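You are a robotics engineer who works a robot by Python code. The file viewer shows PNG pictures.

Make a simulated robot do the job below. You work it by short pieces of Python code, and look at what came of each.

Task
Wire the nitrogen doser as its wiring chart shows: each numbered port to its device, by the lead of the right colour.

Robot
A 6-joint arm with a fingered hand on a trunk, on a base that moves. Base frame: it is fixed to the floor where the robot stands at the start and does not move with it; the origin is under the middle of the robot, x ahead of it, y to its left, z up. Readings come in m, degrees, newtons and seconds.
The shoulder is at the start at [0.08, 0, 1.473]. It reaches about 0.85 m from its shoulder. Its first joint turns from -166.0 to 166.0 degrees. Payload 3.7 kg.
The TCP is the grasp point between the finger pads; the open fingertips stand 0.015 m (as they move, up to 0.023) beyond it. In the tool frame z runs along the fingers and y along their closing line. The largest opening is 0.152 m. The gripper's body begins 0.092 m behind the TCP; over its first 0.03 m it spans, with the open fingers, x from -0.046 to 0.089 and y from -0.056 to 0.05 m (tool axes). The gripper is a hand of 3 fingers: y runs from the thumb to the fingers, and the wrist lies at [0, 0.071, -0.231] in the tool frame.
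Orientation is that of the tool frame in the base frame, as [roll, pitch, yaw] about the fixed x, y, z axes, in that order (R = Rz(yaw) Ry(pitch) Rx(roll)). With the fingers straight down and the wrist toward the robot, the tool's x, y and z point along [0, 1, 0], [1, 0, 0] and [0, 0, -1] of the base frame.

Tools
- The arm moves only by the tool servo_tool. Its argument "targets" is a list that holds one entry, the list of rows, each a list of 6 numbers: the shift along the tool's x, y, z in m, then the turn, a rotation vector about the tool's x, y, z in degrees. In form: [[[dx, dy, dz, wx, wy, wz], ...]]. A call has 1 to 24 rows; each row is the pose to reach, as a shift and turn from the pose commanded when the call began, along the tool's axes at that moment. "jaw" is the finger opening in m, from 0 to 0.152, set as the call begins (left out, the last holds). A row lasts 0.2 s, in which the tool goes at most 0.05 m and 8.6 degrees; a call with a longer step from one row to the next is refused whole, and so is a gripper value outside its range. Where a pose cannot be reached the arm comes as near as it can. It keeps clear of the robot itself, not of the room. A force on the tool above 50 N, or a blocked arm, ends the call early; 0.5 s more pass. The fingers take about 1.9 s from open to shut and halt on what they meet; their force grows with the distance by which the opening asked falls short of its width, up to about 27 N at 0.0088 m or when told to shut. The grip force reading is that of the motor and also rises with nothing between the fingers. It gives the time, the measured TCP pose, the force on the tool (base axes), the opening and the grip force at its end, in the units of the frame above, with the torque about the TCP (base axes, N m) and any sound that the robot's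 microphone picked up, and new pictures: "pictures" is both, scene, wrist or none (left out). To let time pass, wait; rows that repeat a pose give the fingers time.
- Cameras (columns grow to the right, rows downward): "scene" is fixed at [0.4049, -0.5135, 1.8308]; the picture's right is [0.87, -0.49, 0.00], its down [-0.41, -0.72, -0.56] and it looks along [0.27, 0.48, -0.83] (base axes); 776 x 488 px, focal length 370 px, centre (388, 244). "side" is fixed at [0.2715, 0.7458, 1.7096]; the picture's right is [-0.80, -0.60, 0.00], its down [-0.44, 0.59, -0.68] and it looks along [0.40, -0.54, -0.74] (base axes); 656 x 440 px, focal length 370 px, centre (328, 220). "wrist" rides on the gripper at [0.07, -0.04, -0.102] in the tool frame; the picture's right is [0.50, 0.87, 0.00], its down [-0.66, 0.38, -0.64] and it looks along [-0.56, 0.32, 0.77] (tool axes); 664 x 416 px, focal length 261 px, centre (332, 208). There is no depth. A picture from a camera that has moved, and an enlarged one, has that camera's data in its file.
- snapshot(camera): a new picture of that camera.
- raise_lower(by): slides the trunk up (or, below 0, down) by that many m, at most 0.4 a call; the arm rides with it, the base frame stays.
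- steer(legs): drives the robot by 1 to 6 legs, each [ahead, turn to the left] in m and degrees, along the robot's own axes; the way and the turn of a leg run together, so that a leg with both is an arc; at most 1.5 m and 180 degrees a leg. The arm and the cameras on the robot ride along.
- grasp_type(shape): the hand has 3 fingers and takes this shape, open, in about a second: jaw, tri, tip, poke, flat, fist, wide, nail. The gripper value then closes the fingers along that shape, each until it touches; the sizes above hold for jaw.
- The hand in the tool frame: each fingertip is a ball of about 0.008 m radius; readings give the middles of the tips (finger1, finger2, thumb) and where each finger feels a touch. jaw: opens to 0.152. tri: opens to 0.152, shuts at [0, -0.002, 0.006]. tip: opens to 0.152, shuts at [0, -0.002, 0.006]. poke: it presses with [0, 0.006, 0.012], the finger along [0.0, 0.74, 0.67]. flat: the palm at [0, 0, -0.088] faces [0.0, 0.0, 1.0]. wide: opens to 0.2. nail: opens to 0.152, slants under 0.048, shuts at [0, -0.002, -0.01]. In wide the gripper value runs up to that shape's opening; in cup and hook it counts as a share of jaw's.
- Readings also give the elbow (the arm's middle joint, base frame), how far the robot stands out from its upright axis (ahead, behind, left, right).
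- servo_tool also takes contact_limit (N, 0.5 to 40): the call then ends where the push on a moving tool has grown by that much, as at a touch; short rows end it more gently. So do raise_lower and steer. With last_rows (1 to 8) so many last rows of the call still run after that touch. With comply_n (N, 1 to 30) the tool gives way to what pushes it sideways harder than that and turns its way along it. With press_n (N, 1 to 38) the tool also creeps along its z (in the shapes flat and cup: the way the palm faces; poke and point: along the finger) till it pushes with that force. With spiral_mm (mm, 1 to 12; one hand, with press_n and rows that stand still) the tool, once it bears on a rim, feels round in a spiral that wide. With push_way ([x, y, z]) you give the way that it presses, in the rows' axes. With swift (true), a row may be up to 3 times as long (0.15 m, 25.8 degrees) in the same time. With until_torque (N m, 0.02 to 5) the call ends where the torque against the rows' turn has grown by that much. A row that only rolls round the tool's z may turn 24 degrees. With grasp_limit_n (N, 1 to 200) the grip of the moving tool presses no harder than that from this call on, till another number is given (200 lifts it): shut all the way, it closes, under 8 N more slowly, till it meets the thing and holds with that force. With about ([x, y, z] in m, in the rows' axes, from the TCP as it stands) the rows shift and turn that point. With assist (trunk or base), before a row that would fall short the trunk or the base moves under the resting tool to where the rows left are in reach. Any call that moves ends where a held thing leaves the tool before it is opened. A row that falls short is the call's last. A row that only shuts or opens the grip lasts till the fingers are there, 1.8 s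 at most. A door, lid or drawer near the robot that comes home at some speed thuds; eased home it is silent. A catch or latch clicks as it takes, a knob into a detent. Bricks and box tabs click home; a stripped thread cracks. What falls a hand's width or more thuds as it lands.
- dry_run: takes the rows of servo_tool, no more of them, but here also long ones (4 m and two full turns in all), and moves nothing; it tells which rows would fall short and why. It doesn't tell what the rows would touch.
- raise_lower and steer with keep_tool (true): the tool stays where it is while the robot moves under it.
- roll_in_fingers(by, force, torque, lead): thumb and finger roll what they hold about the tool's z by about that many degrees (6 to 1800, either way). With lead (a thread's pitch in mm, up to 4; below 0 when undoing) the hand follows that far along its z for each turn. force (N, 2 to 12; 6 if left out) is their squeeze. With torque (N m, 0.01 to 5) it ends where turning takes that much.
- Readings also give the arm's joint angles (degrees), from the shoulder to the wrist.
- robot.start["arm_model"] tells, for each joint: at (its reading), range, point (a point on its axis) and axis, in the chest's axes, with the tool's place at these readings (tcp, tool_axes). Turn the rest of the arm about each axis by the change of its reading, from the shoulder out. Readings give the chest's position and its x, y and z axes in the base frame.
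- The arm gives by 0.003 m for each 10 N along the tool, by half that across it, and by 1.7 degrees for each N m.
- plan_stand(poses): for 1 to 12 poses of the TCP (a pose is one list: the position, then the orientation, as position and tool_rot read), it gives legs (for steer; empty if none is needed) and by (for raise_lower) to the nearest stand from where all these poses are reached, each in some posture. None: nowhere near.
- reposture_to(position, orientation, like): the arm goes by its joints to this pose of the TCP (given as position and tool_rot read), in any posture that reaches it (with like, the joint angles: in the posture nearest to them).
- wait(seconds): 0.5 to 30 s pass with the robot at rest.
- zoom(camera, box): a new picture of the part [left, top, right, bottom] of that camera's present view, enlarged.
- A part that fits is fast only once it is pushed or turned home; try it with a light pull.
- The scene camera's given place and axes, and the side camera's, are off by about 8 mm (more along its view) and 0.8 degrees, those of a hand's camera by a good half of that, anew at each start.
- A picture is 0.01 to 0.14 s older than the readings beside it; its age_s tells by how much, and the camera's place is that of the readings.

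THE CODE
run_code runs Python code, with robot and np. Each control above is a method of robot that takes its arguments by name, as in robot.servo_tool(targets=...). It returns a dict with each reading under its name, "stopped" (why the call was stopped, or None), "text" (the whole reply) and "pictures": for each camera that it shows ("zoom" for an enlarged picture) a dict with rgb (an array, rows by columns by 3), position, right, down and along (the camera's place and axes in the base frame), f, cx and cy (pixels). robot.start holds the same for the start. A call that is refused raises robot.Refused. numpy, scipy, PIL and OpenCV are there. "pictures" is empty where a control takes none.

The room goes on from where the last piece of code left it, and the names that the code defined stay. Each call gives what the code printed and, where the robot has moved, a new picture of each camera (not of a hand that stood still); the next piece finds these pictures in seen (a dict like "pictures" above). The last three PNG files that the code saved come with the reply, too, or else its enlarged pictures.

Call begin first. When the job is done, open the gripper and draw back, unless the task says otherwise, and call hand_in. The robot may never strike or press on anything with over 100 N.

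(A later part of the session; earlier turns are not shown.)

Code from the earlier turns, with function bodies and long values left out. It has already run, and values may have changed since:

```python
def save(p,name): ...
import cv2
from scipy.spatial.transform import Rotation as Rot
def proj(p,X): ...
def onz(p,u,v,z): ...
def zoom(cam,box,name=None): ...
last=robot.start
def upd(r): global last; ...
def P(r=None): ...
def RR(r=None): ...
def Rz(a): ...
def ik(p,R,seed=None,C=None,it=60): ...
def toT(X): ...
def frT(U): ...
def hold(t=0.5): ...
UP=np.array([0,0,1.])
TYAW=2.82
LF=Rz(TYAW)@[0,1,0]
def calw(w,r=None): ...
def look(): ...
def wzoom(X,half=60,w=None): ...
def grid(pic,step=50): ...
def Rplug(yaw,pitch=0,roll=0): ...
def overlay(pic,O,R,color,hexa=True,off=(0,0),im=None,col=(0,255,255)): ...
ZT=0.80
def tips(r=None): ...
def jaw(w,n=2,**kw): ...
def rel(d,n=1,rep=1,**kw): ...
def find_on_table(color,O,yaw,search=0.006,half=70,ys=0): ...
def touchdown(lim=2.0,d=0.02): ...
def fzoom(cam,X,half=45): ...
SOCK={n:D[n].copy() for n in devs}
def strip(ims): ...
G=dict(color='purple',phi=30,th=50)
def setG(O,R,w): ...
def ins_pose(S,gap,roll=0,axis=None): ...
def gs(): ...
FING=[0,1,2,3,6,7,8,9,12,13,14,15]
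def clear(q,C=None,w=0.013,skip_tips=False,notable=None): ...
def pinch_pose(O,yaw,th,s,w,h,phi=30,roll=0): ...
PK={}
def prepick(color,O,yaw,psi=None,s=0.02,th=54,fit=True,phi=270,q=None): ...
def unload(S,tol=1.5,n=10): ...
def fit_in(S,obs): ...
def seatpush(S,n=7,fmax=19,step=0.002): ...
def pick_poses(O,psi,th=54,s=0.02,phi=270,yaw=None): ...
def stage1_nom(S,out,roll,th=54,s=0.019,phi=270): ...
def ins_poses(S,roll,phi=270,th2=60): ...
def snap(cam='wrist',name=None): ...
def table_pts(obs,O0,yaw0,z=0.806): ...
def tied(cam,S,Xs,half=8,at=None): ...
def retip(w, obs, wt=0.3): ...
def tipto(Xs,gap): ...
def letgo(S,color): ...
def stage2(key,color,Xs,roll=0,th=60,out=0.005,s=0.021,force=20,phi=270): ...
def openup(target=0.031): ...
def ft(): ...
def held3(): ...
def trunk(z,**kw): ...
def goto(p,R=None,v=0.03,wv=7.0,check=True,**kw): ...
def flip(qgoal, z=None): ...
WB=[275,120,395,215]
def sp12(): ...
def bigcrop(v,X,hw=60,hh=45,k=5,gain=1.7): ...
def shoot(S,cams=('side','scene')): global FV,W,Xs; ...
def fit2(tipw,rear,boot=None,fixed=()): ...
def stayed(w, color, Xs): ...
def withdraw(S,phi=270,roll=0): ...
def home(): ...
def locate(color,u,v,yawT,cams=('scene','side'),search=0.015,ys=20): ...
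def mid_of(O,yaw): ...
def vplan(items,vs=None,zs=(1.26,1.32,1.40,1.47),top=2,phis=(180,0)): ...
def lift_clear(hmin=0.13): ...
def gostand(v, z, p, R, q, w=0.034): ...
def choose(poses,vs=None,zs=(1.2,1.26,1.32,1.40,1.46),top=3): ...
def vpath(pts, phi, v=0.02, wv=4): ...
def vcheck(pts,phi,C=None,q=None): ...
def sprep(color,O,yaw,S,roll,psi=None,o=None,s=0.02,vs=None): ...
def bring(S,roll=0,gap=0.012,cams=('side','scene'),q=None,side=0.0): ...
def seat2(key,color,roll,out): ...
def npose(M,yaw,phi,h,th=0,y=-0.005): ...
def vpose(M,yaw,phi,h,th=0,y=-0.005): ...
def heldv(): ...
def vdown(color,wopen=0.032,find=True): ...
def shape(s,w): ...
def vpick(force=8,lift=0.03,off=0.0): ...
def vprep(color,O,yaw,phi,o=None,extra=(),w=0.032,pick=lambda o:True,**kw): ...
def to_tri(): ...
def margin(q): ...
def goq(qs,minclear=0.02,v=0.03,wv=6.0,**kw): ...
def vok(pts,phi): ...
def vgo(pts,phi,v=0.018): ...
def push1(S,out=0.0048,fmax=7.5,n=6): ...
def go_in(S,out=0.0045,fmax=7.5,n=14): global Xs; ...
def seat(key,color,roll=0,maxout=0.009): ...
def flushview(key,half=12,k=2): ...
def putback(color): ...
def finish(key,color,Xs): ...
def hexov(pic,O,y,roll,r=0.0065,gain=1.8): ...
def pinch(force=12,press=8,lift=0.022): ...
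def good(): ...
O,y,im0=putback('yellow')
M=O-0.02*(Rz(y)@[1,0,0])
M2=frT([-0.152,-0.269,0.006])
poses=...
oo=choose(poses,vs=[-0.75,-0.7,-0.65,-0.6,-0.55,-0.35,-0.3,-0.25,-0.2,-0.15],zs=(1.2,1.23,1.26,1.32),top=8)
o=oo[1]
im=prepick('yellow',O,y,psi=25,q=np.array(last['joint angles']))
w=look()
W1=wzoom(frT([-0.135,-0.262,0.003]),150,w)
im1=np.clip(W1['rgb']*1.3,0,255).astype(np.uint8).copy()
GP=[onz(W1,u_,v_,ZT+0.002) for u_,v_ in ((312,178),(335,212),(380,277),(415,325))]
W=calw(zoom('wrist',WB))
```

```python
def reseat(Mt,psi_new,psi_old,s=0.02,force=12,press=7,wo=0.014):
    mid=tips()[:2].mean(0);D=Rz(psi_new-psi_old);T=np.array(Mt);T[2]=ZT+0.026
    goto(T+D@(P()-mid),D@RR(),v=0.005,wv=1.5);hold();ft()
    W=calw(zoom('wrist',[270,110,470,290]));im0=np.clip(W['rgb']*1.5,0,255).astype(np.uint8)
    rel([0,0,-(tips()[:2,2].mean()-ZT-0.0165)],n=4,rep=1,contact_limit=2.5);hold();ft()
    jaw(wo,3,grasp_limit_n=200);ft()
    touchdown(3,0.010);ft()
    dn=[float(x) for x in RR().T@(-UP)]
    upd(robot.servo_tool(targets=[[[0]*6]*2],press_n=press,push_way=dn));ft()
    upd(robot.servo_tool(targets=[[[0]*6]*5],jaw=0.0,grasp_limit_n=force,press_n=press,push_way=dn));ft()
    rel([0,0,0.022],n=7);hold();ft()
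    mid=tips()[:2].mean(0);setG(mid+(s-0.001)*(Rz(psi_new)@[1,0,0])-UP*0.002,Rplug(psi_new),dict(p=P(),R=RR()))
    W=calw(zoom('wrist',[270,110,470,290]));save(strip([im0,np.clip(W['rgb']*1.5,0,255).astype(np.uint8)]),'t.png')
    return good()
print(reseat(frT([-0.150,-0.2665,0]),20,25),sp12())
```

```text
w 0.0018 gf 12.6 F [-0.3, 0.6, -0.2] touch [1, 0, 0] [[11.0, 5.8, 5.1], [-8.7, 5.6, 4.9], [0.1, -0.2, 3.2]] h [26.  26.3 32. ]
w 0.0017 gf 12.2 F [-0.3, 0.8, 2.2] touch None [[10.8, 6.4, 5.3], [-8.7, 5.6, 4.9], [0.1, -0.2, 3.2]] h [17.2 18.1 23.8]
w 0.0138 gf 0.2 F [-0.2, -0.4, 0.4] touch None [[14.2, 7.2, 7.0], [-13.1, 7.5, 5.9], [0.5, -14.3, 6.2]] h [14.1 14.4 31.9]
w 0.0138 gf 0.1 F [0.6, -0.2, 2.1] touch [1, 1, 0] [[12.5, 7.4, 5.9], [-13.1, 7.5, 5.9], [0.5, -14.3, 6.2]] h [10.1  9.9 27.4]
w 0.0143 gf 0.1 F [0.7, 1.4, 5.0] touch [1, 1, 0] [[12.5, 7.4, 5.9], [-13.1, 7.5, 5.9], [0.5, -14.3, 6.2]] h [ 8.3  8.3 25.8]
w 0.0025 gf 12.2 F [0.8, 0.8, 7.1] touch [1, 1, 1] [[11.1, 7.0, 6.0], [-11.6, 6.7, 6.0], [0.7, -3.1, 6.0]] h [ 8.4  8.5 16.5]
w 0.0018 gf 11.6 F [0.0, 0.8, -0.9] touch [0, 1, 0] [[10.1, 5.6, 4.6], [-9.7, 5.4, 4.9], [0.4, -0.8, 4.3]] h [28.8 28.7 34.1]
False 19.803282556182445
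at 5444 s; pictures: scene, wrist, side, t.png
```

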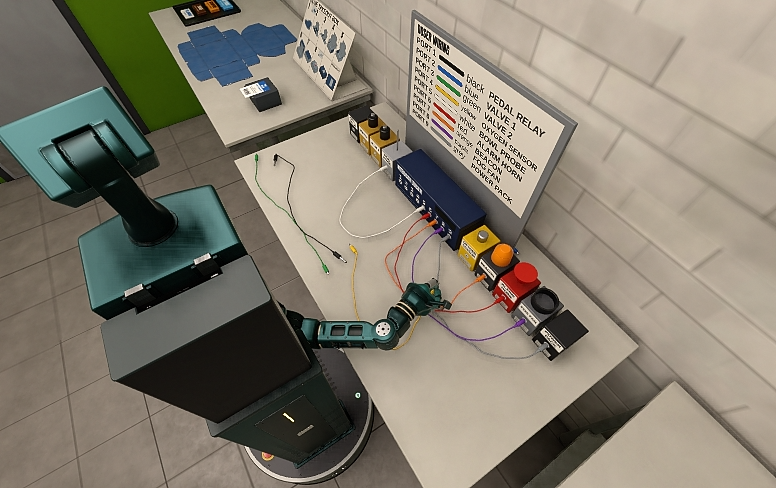

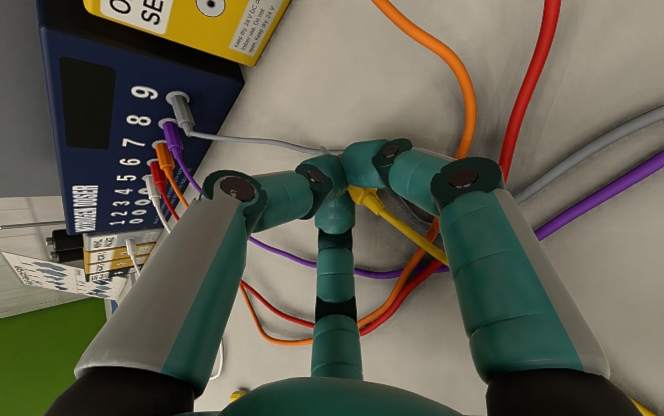

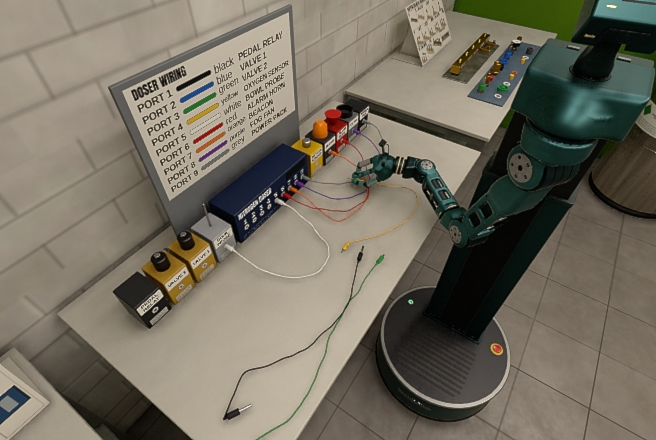

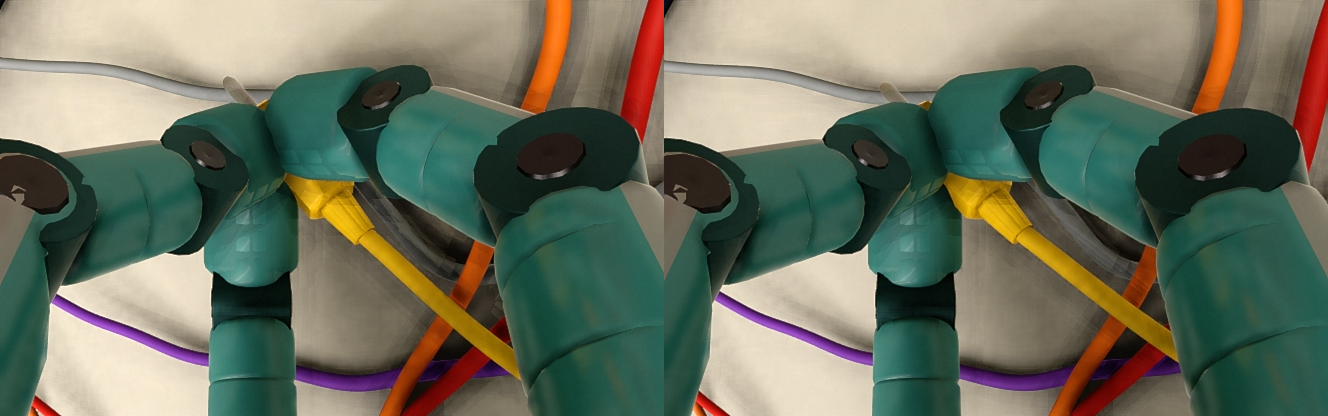

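```python
W1=calw(zoom('wrist',[300,110,460,270]));im1=np.clip((W1['rgb']/255.)**0.6*300,0,255).astype(np.uint8).copy()
for p in GP: cv2.circle(im1,tuple(np.round(proj(W1,p)).astype(int).tolist()),3,(255,0,0),-1)
F2=fzoom('scene',frT([-0.14,-0.262,0.003]),30);im2=F2['rgb'].copy()
for p in GP: cv2.circle(im2,tuple(np.round(proj(F2,p)).astype(int).tolist()),3,(255,0,0),-1)
F1=fzoom('side',frT([-0.14,-0.262,0.003]),25);im3=F1['rgb'].copy()
for p in GP: cv2.circle(im3,tuple(np.round(proj(F1,p)).astype(int).tolist()),3,(255,0,0),-1)
save(grid(im1),'v0.png');save(strip([im2,im3]),'v1.png');print(toT(tips()[:2].mean(0)))
```

```text
[-0.1511 -0.2662  0.0288]
at 5444 s; pictures: v0.png, v1.png
```

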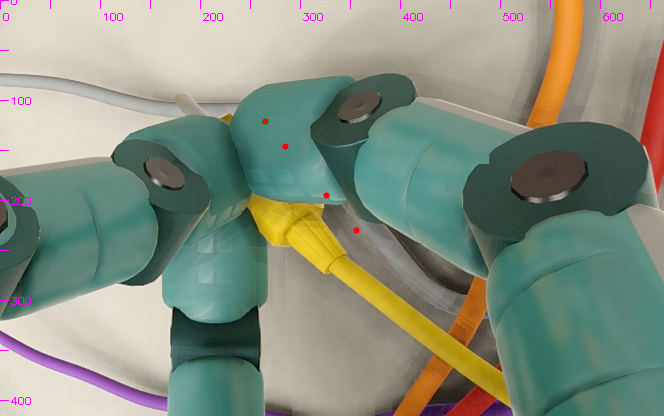

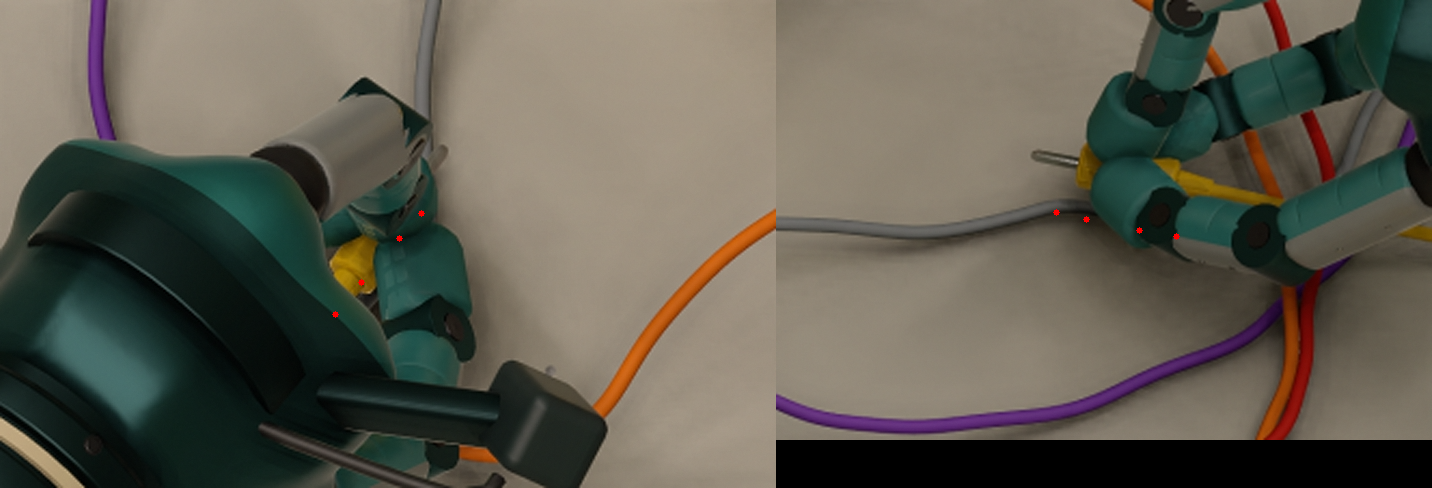

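```python
GP2=[onz(W1,u_,v_,ZT+0.002) for u_,v_ in ((60,85),(100,92),(150,103),(215,108))]
print([toT(p).round(4) for p in GP2])
GP3=[onz(F1,u_-776,v_,ZT+0.002) for u_,v_ in ((900,232),(950,230),(1000,219),(1050,208))]
print([toT(p).round(4) for p in GP3])
```

```text
[array([-0.0735, -0.1937,  0.002 ]), array([-0.087, -0.21 ,  0.002]), array([-0.102 , -0.2273,  0.002 ]), array([-0.1166, -0.2473,  0.002 ])]
[array([-0.0955, -0.2272,  0.002 ]), array([-0.1068, -0.2359,  0.002 ]), array([-0.116 , -0.2479,  0.002 ]), array([-0.1253, -0.2599,  0.002 ])]
at 5444 s; pictures: none, as the robot has not moved
```

```python
mid=tips()[:2].mean(0);T=frT([-0.1162,-0.2478,0.026])
goto(T+(P()-mid),v=0.005);hold();ft()
rel([0,0,-(tips()[:2,2].mean()-ZT-0.0165)],n=4,rep=1,contact_limit=2.5);hold();ft()
dn=[float(x) for x in RR().T@(-UP)]
upd(robot.servo_tool(targets=[[[0]*6]*6],jaw=0.0,grasp_limit_n=3,press_n=6,push_way=dn));ft()
upd(robot.servo_tool(targets=[[[0]*6]*6],press_n=10,push_way=dn));ft()
W=calw(zoom('wrist',[270,110,470,290]));F1=fzoom('side',frT([-0.116,-0.248,0.003]),20);save(strip([np.clip(W['rgb']*1.5,0,255).astype(np.uint8),F1['rgb']]),'t.png')
```

```text
w 0.0018 gf 11.7 F [0.6, 0.7, 0.0] touch [0, 1, 0] [[10.1, 5.6, 4.6], [-9.7, 5.4, 4.9], [0.4, -0.8, 4.3]] h [25.5 25.4 30.8]
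w 0.0018 gf 11.8 F [-0.2, 0.8, 1.9] touch [0, 1, 0] [[10.1, 5.6, 4.6], [-9.7, 5.4, 4.9], [0.4, -0.8, 4.3]] h [17.4 17.3 22.7]
w 0.0024 gf 3.5 F [0.8, -0.3, 4.9] touch [1, 1, 0] [[11.2, 6.1, 4.8], [-9.7, 5.4, 4.9], [-0.7, -1.6, 4.3]] h [14.5 14.9 21. ]
w 0.0014 gf 3.1 F [0.8, -0.6, 10.2] touch [1, 1, 1] [[11.7, 7.5, 6.0], [-10.2, 5.8, 6.1], [-0.7, -1.6, 4.3]] h [11.9 13.1 20.2]
at 5451 s; pictures: scene, wrist, side, t.png
```

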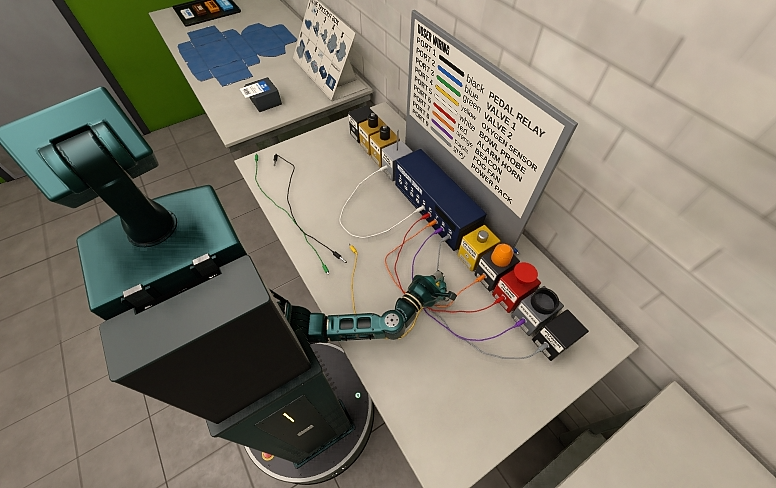

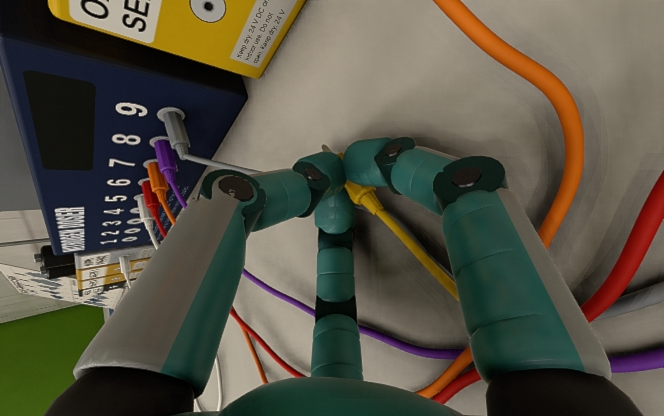

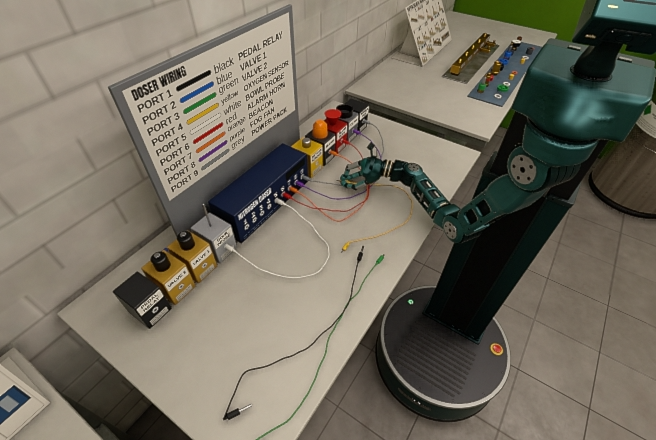

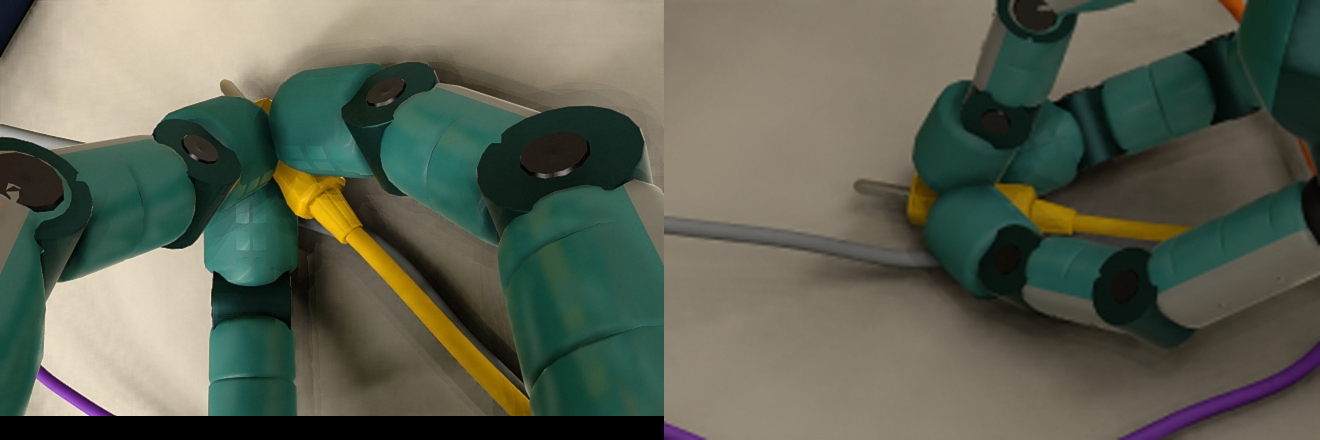

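```python
rel([0,0,0.003],n=2,rep=1);ft()
rel([0,0,0.001],n=2,rep=3,jaw=0.024,grasp_limit_n=200);hold();rel([0,0,0.012],n=2);hold();ft()
O0=frT([-0.098,-0.242,0.006])
O,y,sc_,im=find_on_table('yellow',O0,22,search=0.008,ys=20);print(toT(O).round(4),round(y,1),round(sc_,2))
F1=fzoom('side',frT([-0.116,-0.248,0.003]),20)
save(strip([im,overlay(F1,O,Rplug(y),'yellow')]),'t.png')
```

```text
w 0.0012 gf 2.4 F [0.4, 0.5, 5.8] touch [1, 1, 1] [[11.7, 7.5, 6.0], [-10.2, 5.8, 6.1], [-0.7, -1.6, 4.3]] h [12.2 13.5 20.6]
w 0.0235 gf 0.0 F [-0.5, 0.0, -0.1] touch None [[17.9, 9.8, 6.8], [-17.3, 9.9, 6.8], [-0.2, -20.4, 5.7]] h [18.  17.8 43.1]
[-0.0965 -0.244   0.006 ] 25.8 0.32
at 5456 s; pictures: scene, wrist, side, t.png
```

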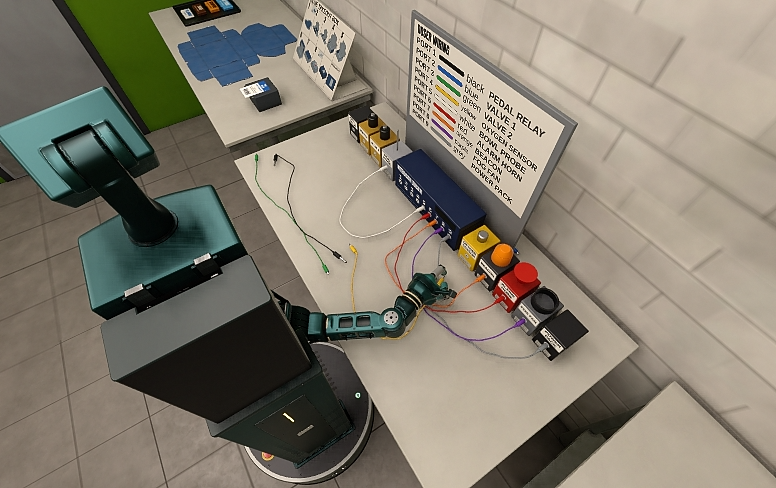

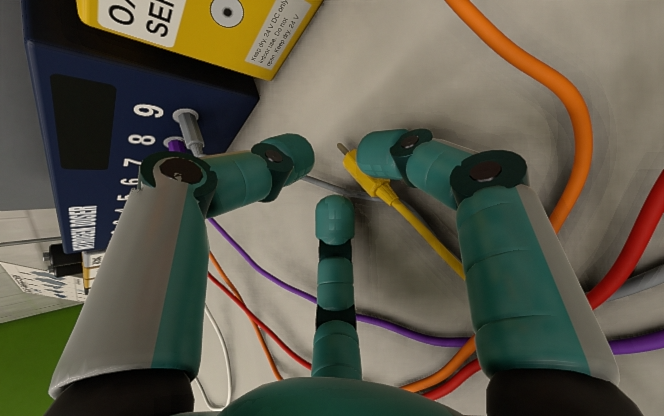

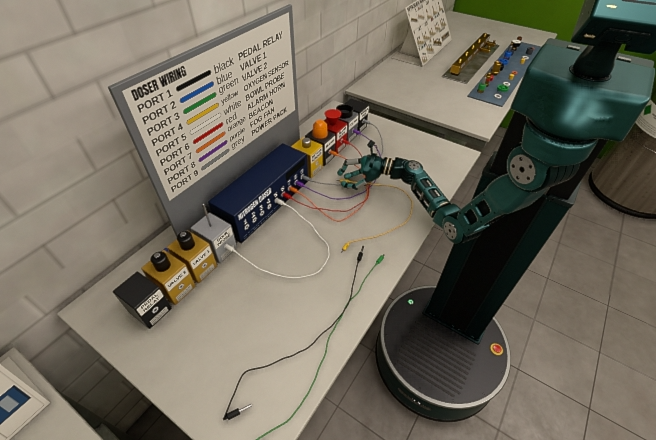

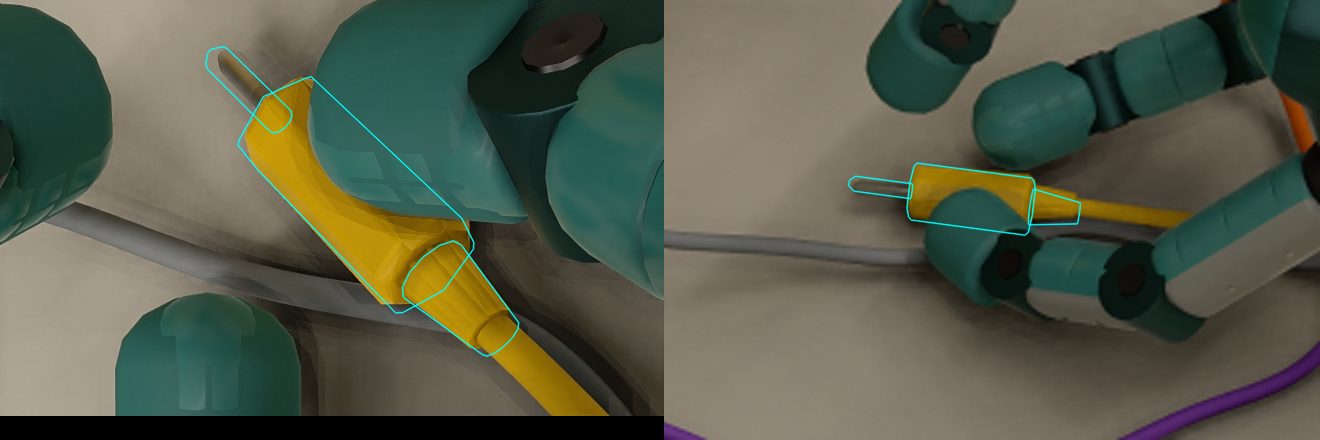

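```python
M=O-0.02*(Rz(y)@[1,0,0]);psi=y-4
jaw(0.021,3,grasp_limit_n=200)
goto(*pinch_pose(M,psi,54,0,0.021,0.0135,270,0),v=0.005);hold();ft()
rel([0,0,-0.001],n=2,rep=2,jaw=0.017,grasp_limit_n=200);ft()
rel([0,0,-0.0025],n=2,rep=5,jaw=0.0,grasp_limit_n=12);ft()
rel([0,0,0.02],n=7);hold();ft()
W1=calw(zoom('wrist',[230,130,530,400]));im1=np.clip((W1['rgb']/255.)**0.7*300,0,255).astype(np.uint8).copy()
for uu,vv in ((-0.224,-0.205),(-0.181,-0.205),(-0.204,-0.205)): cv2.circle(im1,tuple(np.round(proj(W1,frT([uu,vv,0.004]))).astype(int).tolist()),3,(0,255,0),-1)
F1=fzoom('side',frT([-0.21,-0.2,0.003]),22);im3=F1['rgb'].copy()
for uu,vv in ((-0.224,-0.205),(-0.181,-0.205),(-0.204,-0.205)): cv2.circle(im3,tuple(np.round(proj(F1,frT([uu,vv,0.004]))).astype(int).tolist()),3,(0,255,0),-1)
save(strip([grid(im1),grid(im3)]),'t.png')
```

```text
w 0.0219 gf 0.0 F [-0.8, -0.6, -0.3] touch None [[15.9, 9.1, 5.3], [-15.4, 8.9, 6.3], [0.0, -19.4, 6.4]] h [14.6 14.2 37. ]
w 0.0179 gf 0.1 F [0.7, 0.6, 0.7] touch None [[14.9, 7.6, 5.9], [-14.6, 8.1, 6.0], [-0.1, -17.0, 6.3]] h [15.3 14.8 34.9]
w 0.0 gf 11.5 F [0.7, -0.3, 2.6] touch [1, 1, 0] [[10.2, 6.5, 7.0], [-9.3, 4.8, 8.3], [0.5, -2.5, 3.1]] h [13.9 14.5 23.5]
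w 0.0 gf 12.4 F [-0.2, -0.1, -0.1] touch [1, 1, 0] [[10.2, 6.5, 7.0], [-9.3, 4.8, 8.3], [0.5, -2.5, 3.1]] h [32.1 32.7 41.7]
at 5464 s; pictures: scene, wrist, side, t.png
```

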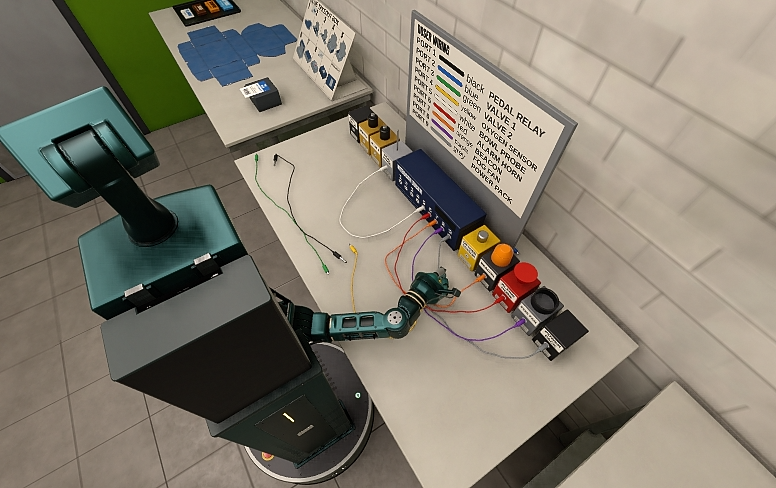

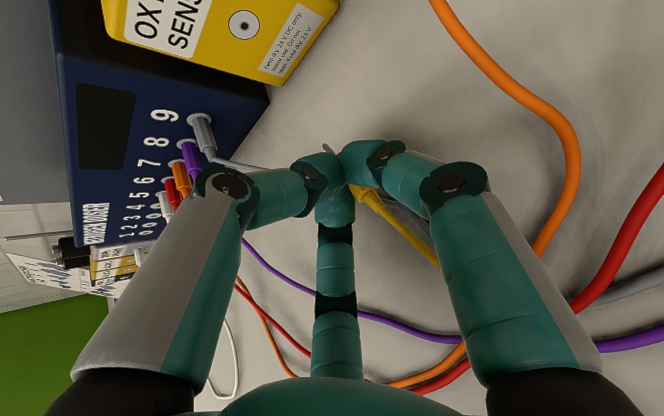

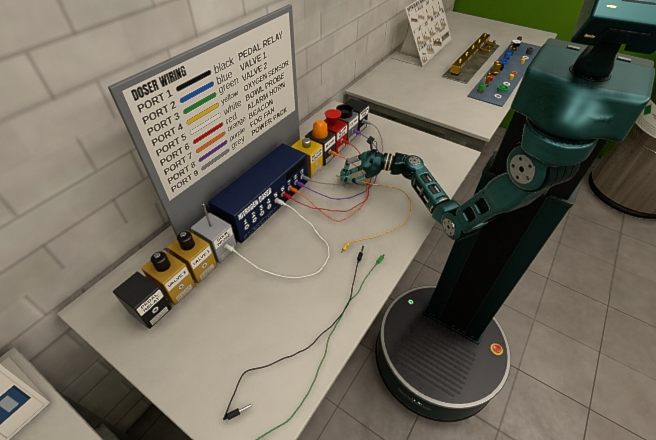

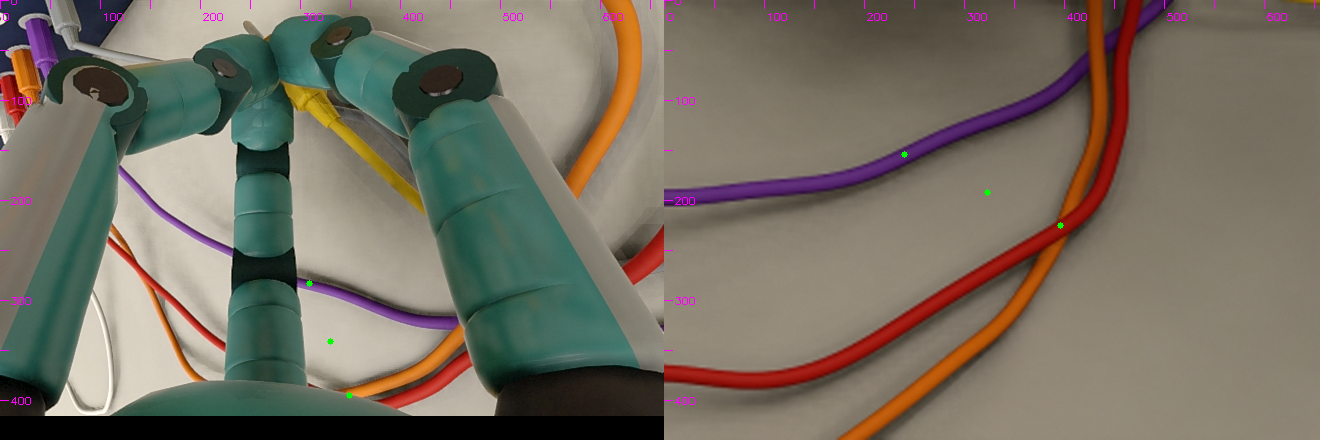

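```python
psi2=TYAW+6
mid=tips()[:2].mean(0);D=Rz(psi2-psi);T=frT([-0.2095,-0.2035,0.032])
p,R=T+D@(P()-mid),D@RR();q,e=ik(p,R,np.array(last['joint angles']));print(q.round(),e,clear(q,None,0.012,skip_tips=True,notable=FING))
q2,e2=ik(p-UP*0.024,R,q);print(q2.round(),e2,clear(q2,None,0.012,skip_tips=True,notable=FING))
if e<1e-4 and e2<1e-4 and clear(q2,None,0.012,skip_tips=True,notable=FING)[0]>0.015:
    goto(p,R,v=0.006,wv=1.5);hold();ft()
    W1=calw(zoom('wrist',[270,110,470,290]));F1=fzoom('side',frT([-0.21,-0.2,0.01]),22)
    save(strip([np.clip(W1['rgb']*1.5,0,255).astype(np.uint8),F1['rgb']]),'t.png')
```

```text
[116.  -8.   0. 113.  75. -34. 111.] 5.039559577750164e-09 (0.0599, 'table', 31)
[116.  -8.   0. 108.  83. -32. 101.] 1.5264798766285504e-05 (0.0408, 'table', 32)
w 0.0 gf 12.2 F [-0.1, 0.0, -0.2] touch [1, 1, 0] [[10.2, 6.5, 7.0], [-9.3, 4.8, 8.3], [0.5, -2.5, 3.1]] h [32.3 32.9 41.9]
at 5468 s; pictures: scene, wrist, side, t.png
```

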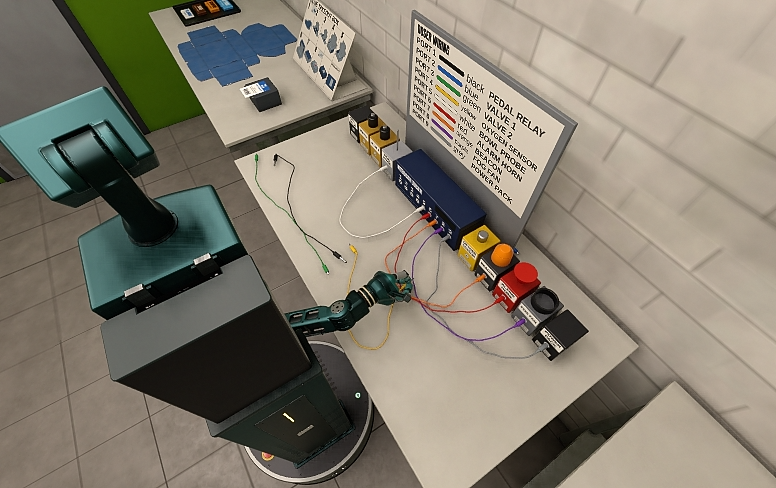

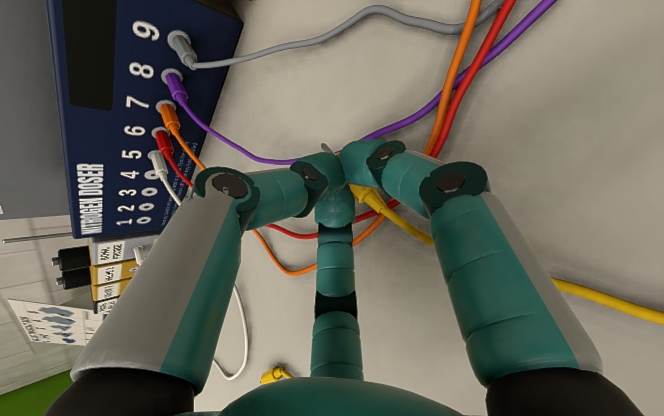

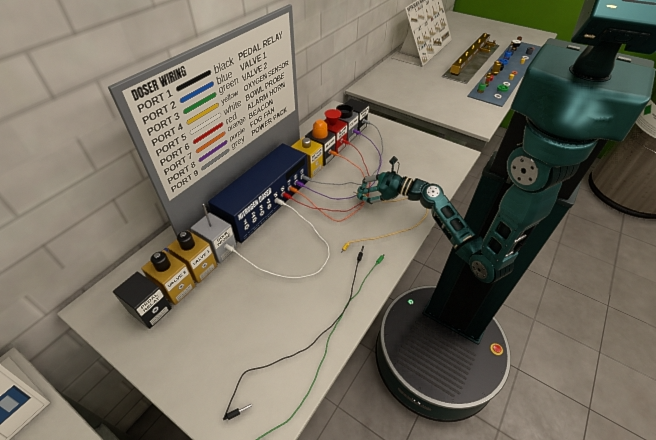

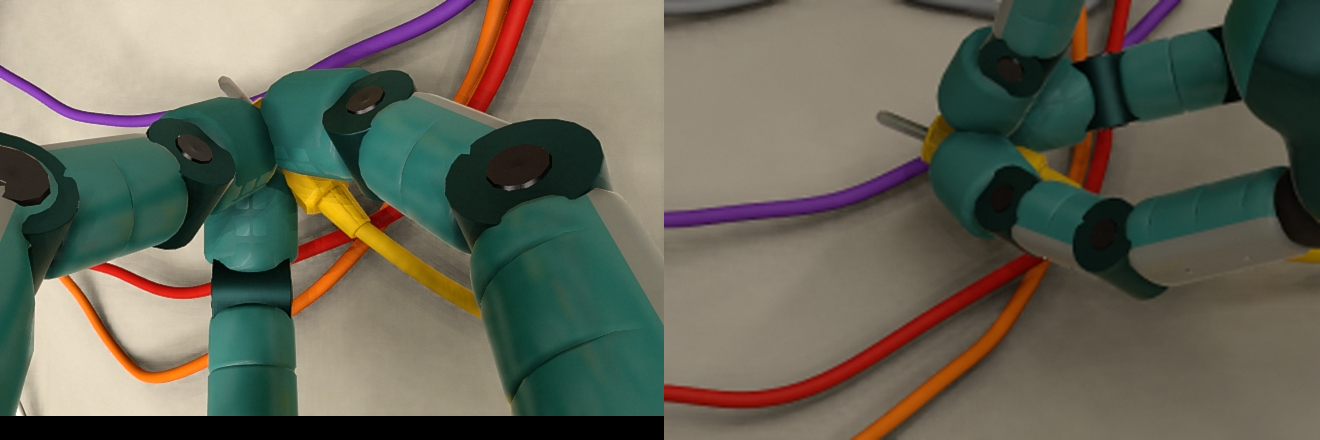

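```python
rel([0,0,-(tips()[:2,2].mean()-ZT-0.0185)],n=5,rep=1,contact_limit=1.5);hold();ft()
rel([0,0,-0.002],n=2,rep=3,jaw=0.016,grasp_limit_n=200);ft()
touchdown(2,0.011);hold();ft()
W1=calw(zoom('wrist',[270,110,470,290]));F1=fzoom('side',frT([-0.21,-0.2,0.01]),22)
save(strip([np.clip(W1['rgb']*1.5,0,255).astype(np.uint8),F1['rgb']]),'t.png')
```

```text
w 0.0 gf 12.0 F [0.3, -0.1, 0.2] touch [1, 1, 0] [[10.2, 6.5, 7.0], [-9.3, 4.8, 8.3], [0.5, -2.5, 3.1]] h [18.9 19.5 28.5]
w 0.0164 gf 0.0 F [0.1, -0.9, 0.0] touch None [[13.5, 8.1, 5.7], [-14.7, 7.6, 6.3], [0.2, -17.1, 6.1]] h [16.4 16.5 36.4]
w 0.0155 gf 0.0 F [0.2, -0.1, 1.7] touch [1, 1, 0] [[13.5, 8.1, 5.7], [-13.7, 8.6, 6.0], [0.2, -17.1, 6.1]] h [12.4 11.8 32.4]
at 5473 s; pictures: scene, wrist, side, t.png
```

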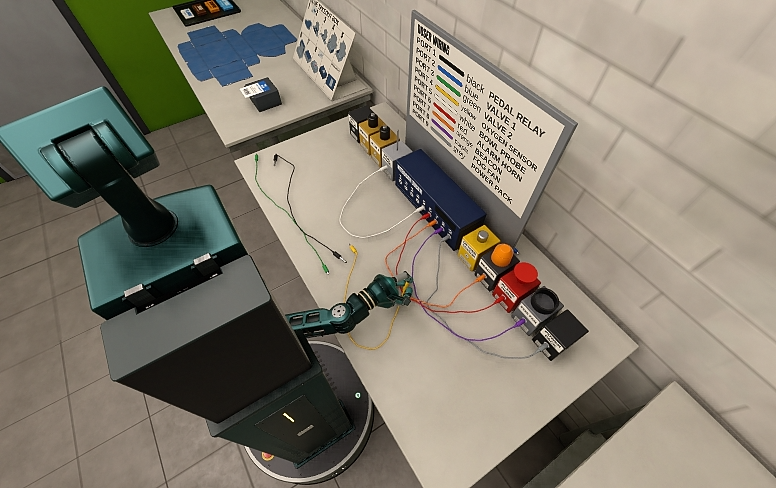

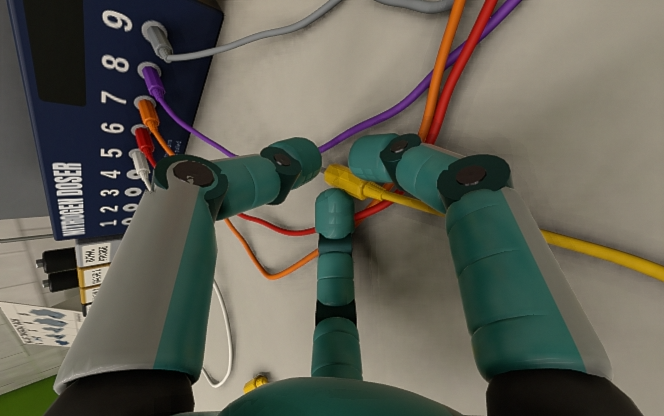

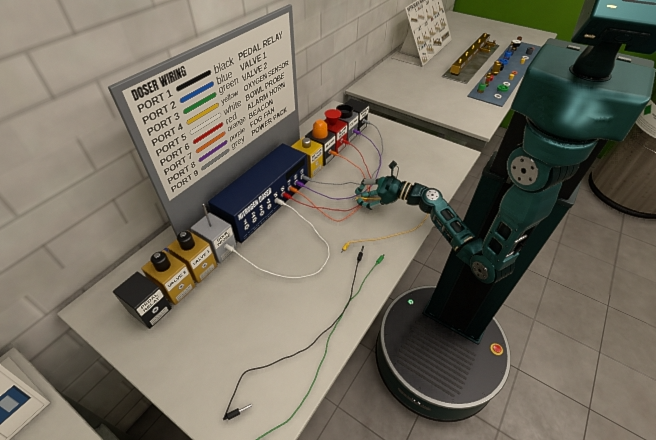

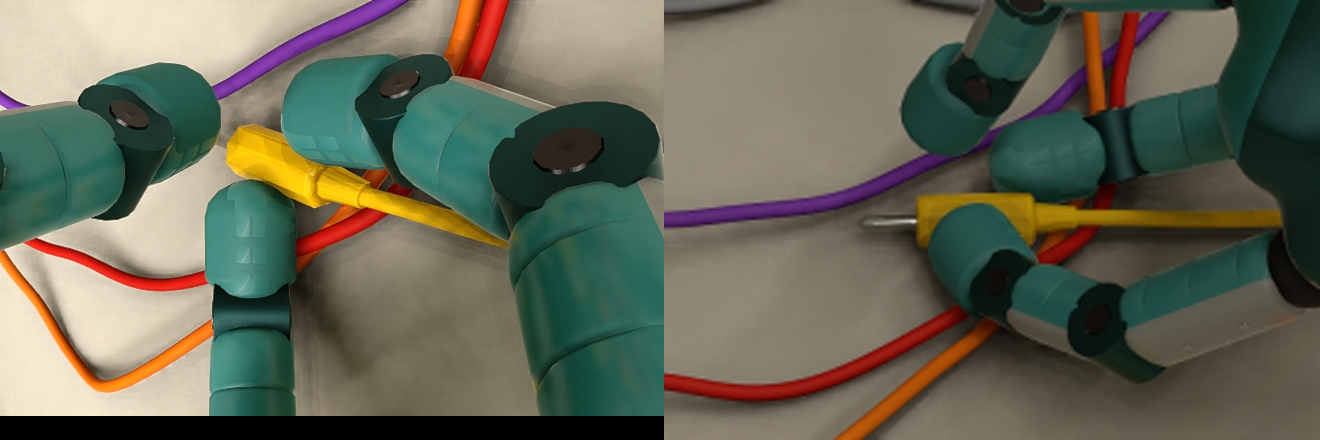

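```python
rel([0,0,0.001],n=2,rep=2,jaw=0.021,grasp_limit_n=200);hold()
mid=tips()[:2].mean(0);D=Rz(10);goto(mid+D@(P()-mid)+0.001*LF,D@RR(),v=0.004,wv=2);psi2+=10;ft()
touchdown(3,0.010);ft()
dn=[float(x) for x in RR().T@(-UP)]
rel([0,0,-0.002],n=2,rep=2,jaw=0.017,grasp_limit_n=200)
upd(robot.servo_tool(targets=[[[0]*6]*2],press_n=5,push_way=dn));ft()
W1=calw(zoom('wrist',[270,110,470,290]))
upd(robot.servo_tool(targets=[[[0]*6]*5],jaw=0.0,grasp_limit_n=12,press_n=5,push_way=dn));ft()
rel([0,0,0.014],n=5);hold();ft();print(sp12())
W2=calw(zoom('wrist',[270,110,470,290]))
save(strip([np.clip(W1['rgb']*1.5,0,255).astype(np.uint8),np.clip(W2['rgb']*1.5,0,255).astype(np.uint8)]),'t.png')
```

```text
w 0.0203 gf 0.0 F [0.2, 0.5, 0.8] touch None [[17.0, 9.6, 6.4], [-15.9, 9.2, 6.6], [0.0, -19.7, 6.1]] h [13.2 13.5 37.1]
w 0.0209 gf 0.0 F [1.3, -0.2, 2.3] touch None [[15.5, 8.8, 6.3], [-15.8, 8.9, 5.8], [0.0, -19.7, 6.1]] h [11.2 11.5 34.4]
w 0.0171 gf 0.0 F [-0.3, -0.1, 3.6] touch None [[14.9, 8.0, 6.5], [-14.1, 8.2, 5.9], [0.6, -17.0, 6.0]] h [10.5 10.7 30.9]
w 0.0004 gf 8.4 F [0.1, 1.3, 4.9] touch [1, 1, 1] [[10.8, 6.2, 5.9], [-10.8, 6.0, 6.0], [0.0, -2.9, 5.0]] h [11.8 11.9 19.7]
w 0.0004 gf 8.4 F [0.2, -0.3, 0.0] touch [1, 1, 0] [[10.8, 6.2, 5.9], [-10.3, 5.7, 5.4], [0.1, -0.4, 4.0]] h [21.6 22.3 28.1]
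21.111845016483045
at 5484 s; pictures: scene, wrist, side, t.png
```

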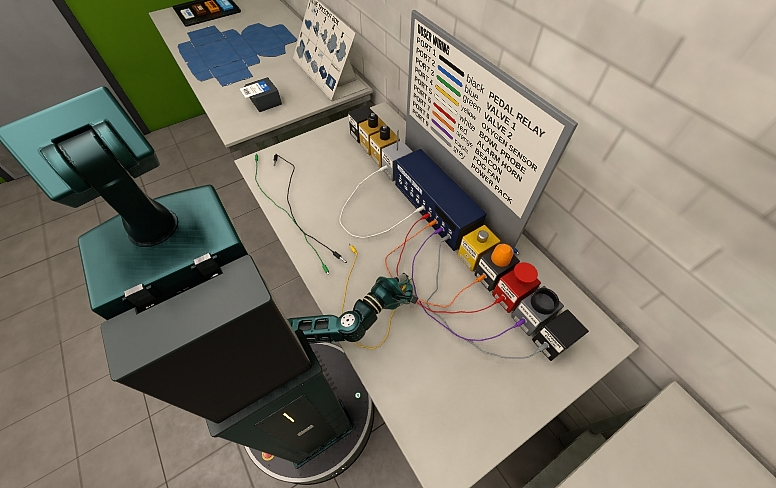

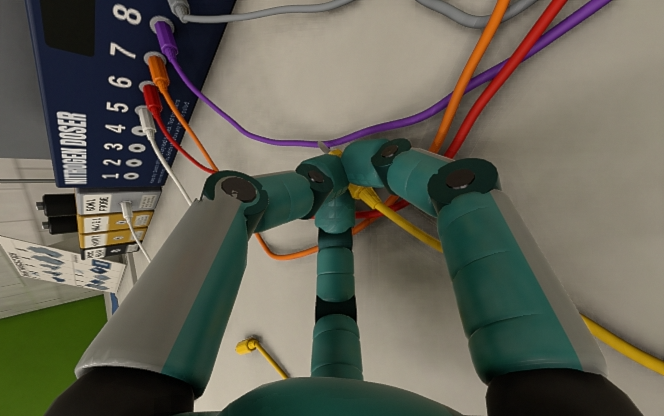

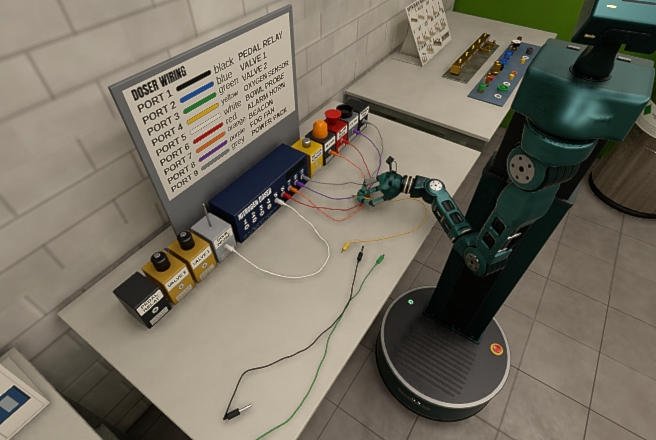

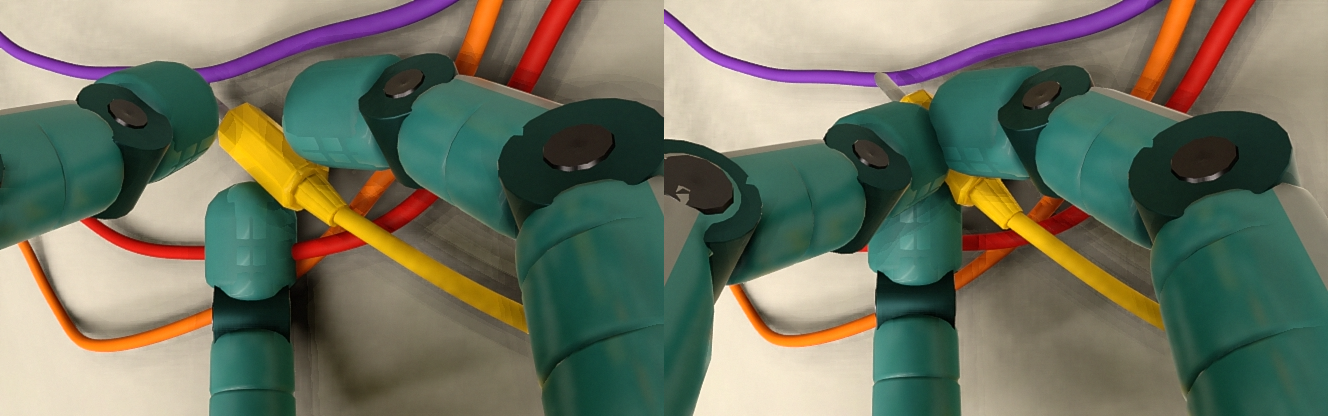

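```python
def good(): return last['gripper_force']>3 and sp12()>20.0
mid=tips()[:2].mean(0);setG(mid+0.022*(Rz(psi2)@[1,0,0])-UP*0.0055,Rplug(psi2),dict(p=P(),R=RR()))
rel([0,0,0.02],n=5);hold();ft()
S=SOCK['oxygen'];p,R=ins_pose(S,0.04,0);q0=np.array(last['joint angles']);print(q0,ik(p,R,q0),ik(*ins_pose(S,-0.01,0),q0))
if good(): print(bring(S,0,cams=('side','scene'),side=0.0))
```

```text
w 0.0004 gf 8.0 F [0.0, -0.6, -0.4] touch [1, 1, 0] [[10.8, 6.2, 5.9], [-10.3, 5.7, 5.4], [0.1, -0.4, 4.0]] h [44.  44.7 50.5]
[122.4  -3.3   0.  110.5  79.9 -49.6 109.6] (array([164.    , -66.    ,   0.    , 147.    , -76.1177,   9.6313,  23.0675]), 0.5365527192341112) (array([164.    , -66.    ,   0.    , 147.    , -76.0633,   9.3551,  20.6077]), 0.5684614603147251)
Traceback (most recent call last):
  File "code278", line 5, in <module>
    if good(): print(bring(S,0,cams=('side','scene'),side=0.0))
                     ~~~~~^^^^^^^^^^^^^^^^^^^^^^^^^^^^^^^^^^^^
  File "code170", line 7, in bring
    travel(p,R,w=0.012,hmin=0.02,q=q1,v=0.01,wv=2.5)
    ~~~~~~^^^^^^^^^^^^^^^^^^^^^^^^^^^^^^^^^^^^^^^^^^
  File "code97", line 9, in travel
    else: raise RuntimeError('no clear path')
          ^^^^^^^^^^^^^^^^^^^^^^^^^^^^^^^^^^^
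RuntimeError: no clear path
at 5488 s; pictures: scene, wrist, side
```

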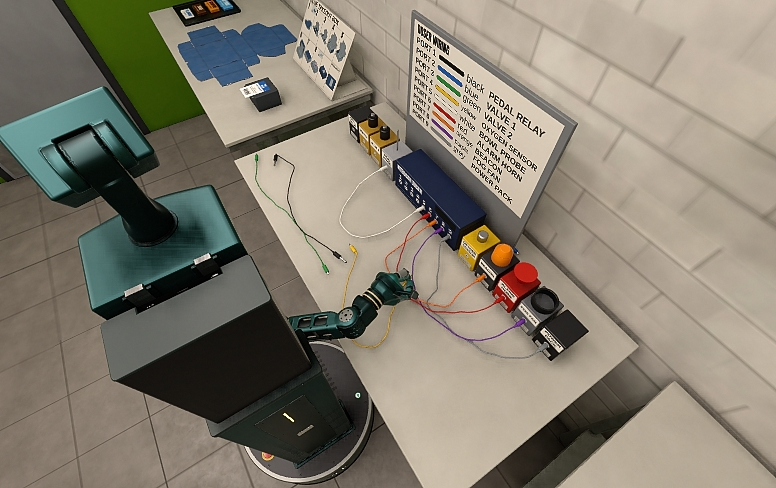

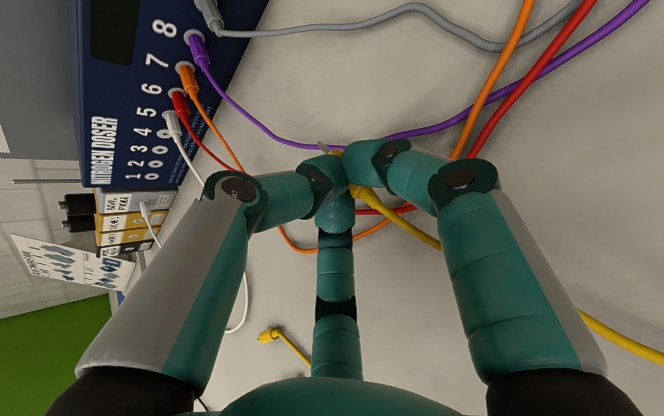

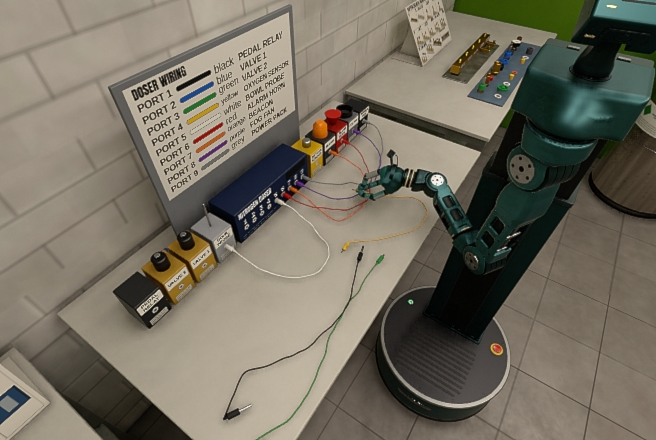

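```python
def ikpath(p,R,n=12,q=None,p0=None,R0=None,w=0.012,verbose=True):
    q=np.array(last['joint angles']) if q is None else q;p0=P() if p0 is None else p0;R0=RR() if R0 is None else R0
    rv=Rot.from_matrix(R0.T@R).as_rotvec();worst=[1,999,0]
    for t in np.linspace(0,1,n+1)[1:]:
        q,e=ik(p0+(p-p0)*t,R0@Rot.from_rotvec(rv*t).as_matrix(),q);c=clear(q,None,w,skip_tips=True,notable=FING)[0]
        worst=[min(worst[0],c),min(worst[1],margin(q)),max(worst[2],e)]
    if verbose: print(q.round(),'clear %.3f margin %.0f err %.4f'%tuple(worst))
    return q,worst
p,R=ins_pose(S,0.04,0);q1,wst=ikpath(p,R);p2,R2=ins_pose(S,-0.008,0);q2,w2=ikpath(p2,R2,q=q1,p0=p,R0=R)
if wst[0]>0.02 and wst[1]>4 and wst[2]<2e-4:
    G['roll']=0;goto(p,R,v=0.008,wv=2);gs()
    if good():
        goto(*ins_pose(S,0.012,0),v=0.007,wv=2.5,contact_limit=3);hold();gs();shoot(S,('side','scene'))
```

```text
[164. -66.   0. 147. -76.  10.  23.] clear -0.001 margin -111 err 0.5365
[164. -66.   0. 147. -76.   9.  21.] clear -0.001 margin -111 err 0.5671
at 5488 s; pictures: none, as the robot has not moved
```

```python
print(G)
p,R=ins_pose(S,0.04,0);print(toT(p),R.round(2),toT(P()),RR().round(2),psi2,S)
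```

```text
{'color': 'yellow', 'phi': 270, 'th': 54, 'O': array([ 0.0002, -0.0026,  0.0266]), 'R': array([[-0.0038, -1.    , -0.0035],
       [-0.592 ,  0.0051, -0.8059],
       [ 0.8059, -0.001 , -0.592 ]]), 'roll': 0}
[-0.0777 -0.2348  0.0639] [[ 0.05 -0.59  0.81]
 [-1.   -0.03  0.04]
 [ 0.   -0.81 -0.59]] [-0.2111 -0.2047  0.0577] [[ 0.32 -0.56  0.76]
 [-0.95 -0.19  0.26]
 [-0.   -0.81 -0.59]] 18.82 [ 0.9448 -0.0963  0.8503]
at 5488 s; pictures: none, as the robot has not moved
```

```python
q0=np.array(last['joint angles']); print(ik(P(),RR(),q0))
```

```text
(array([164.    , -66.    ,   0.    , 147.    , -84.0555,  14.3806,  36.4804]), 0.4601556518074068)
at 5488 s; pictures: none, as the robot has not moved
```

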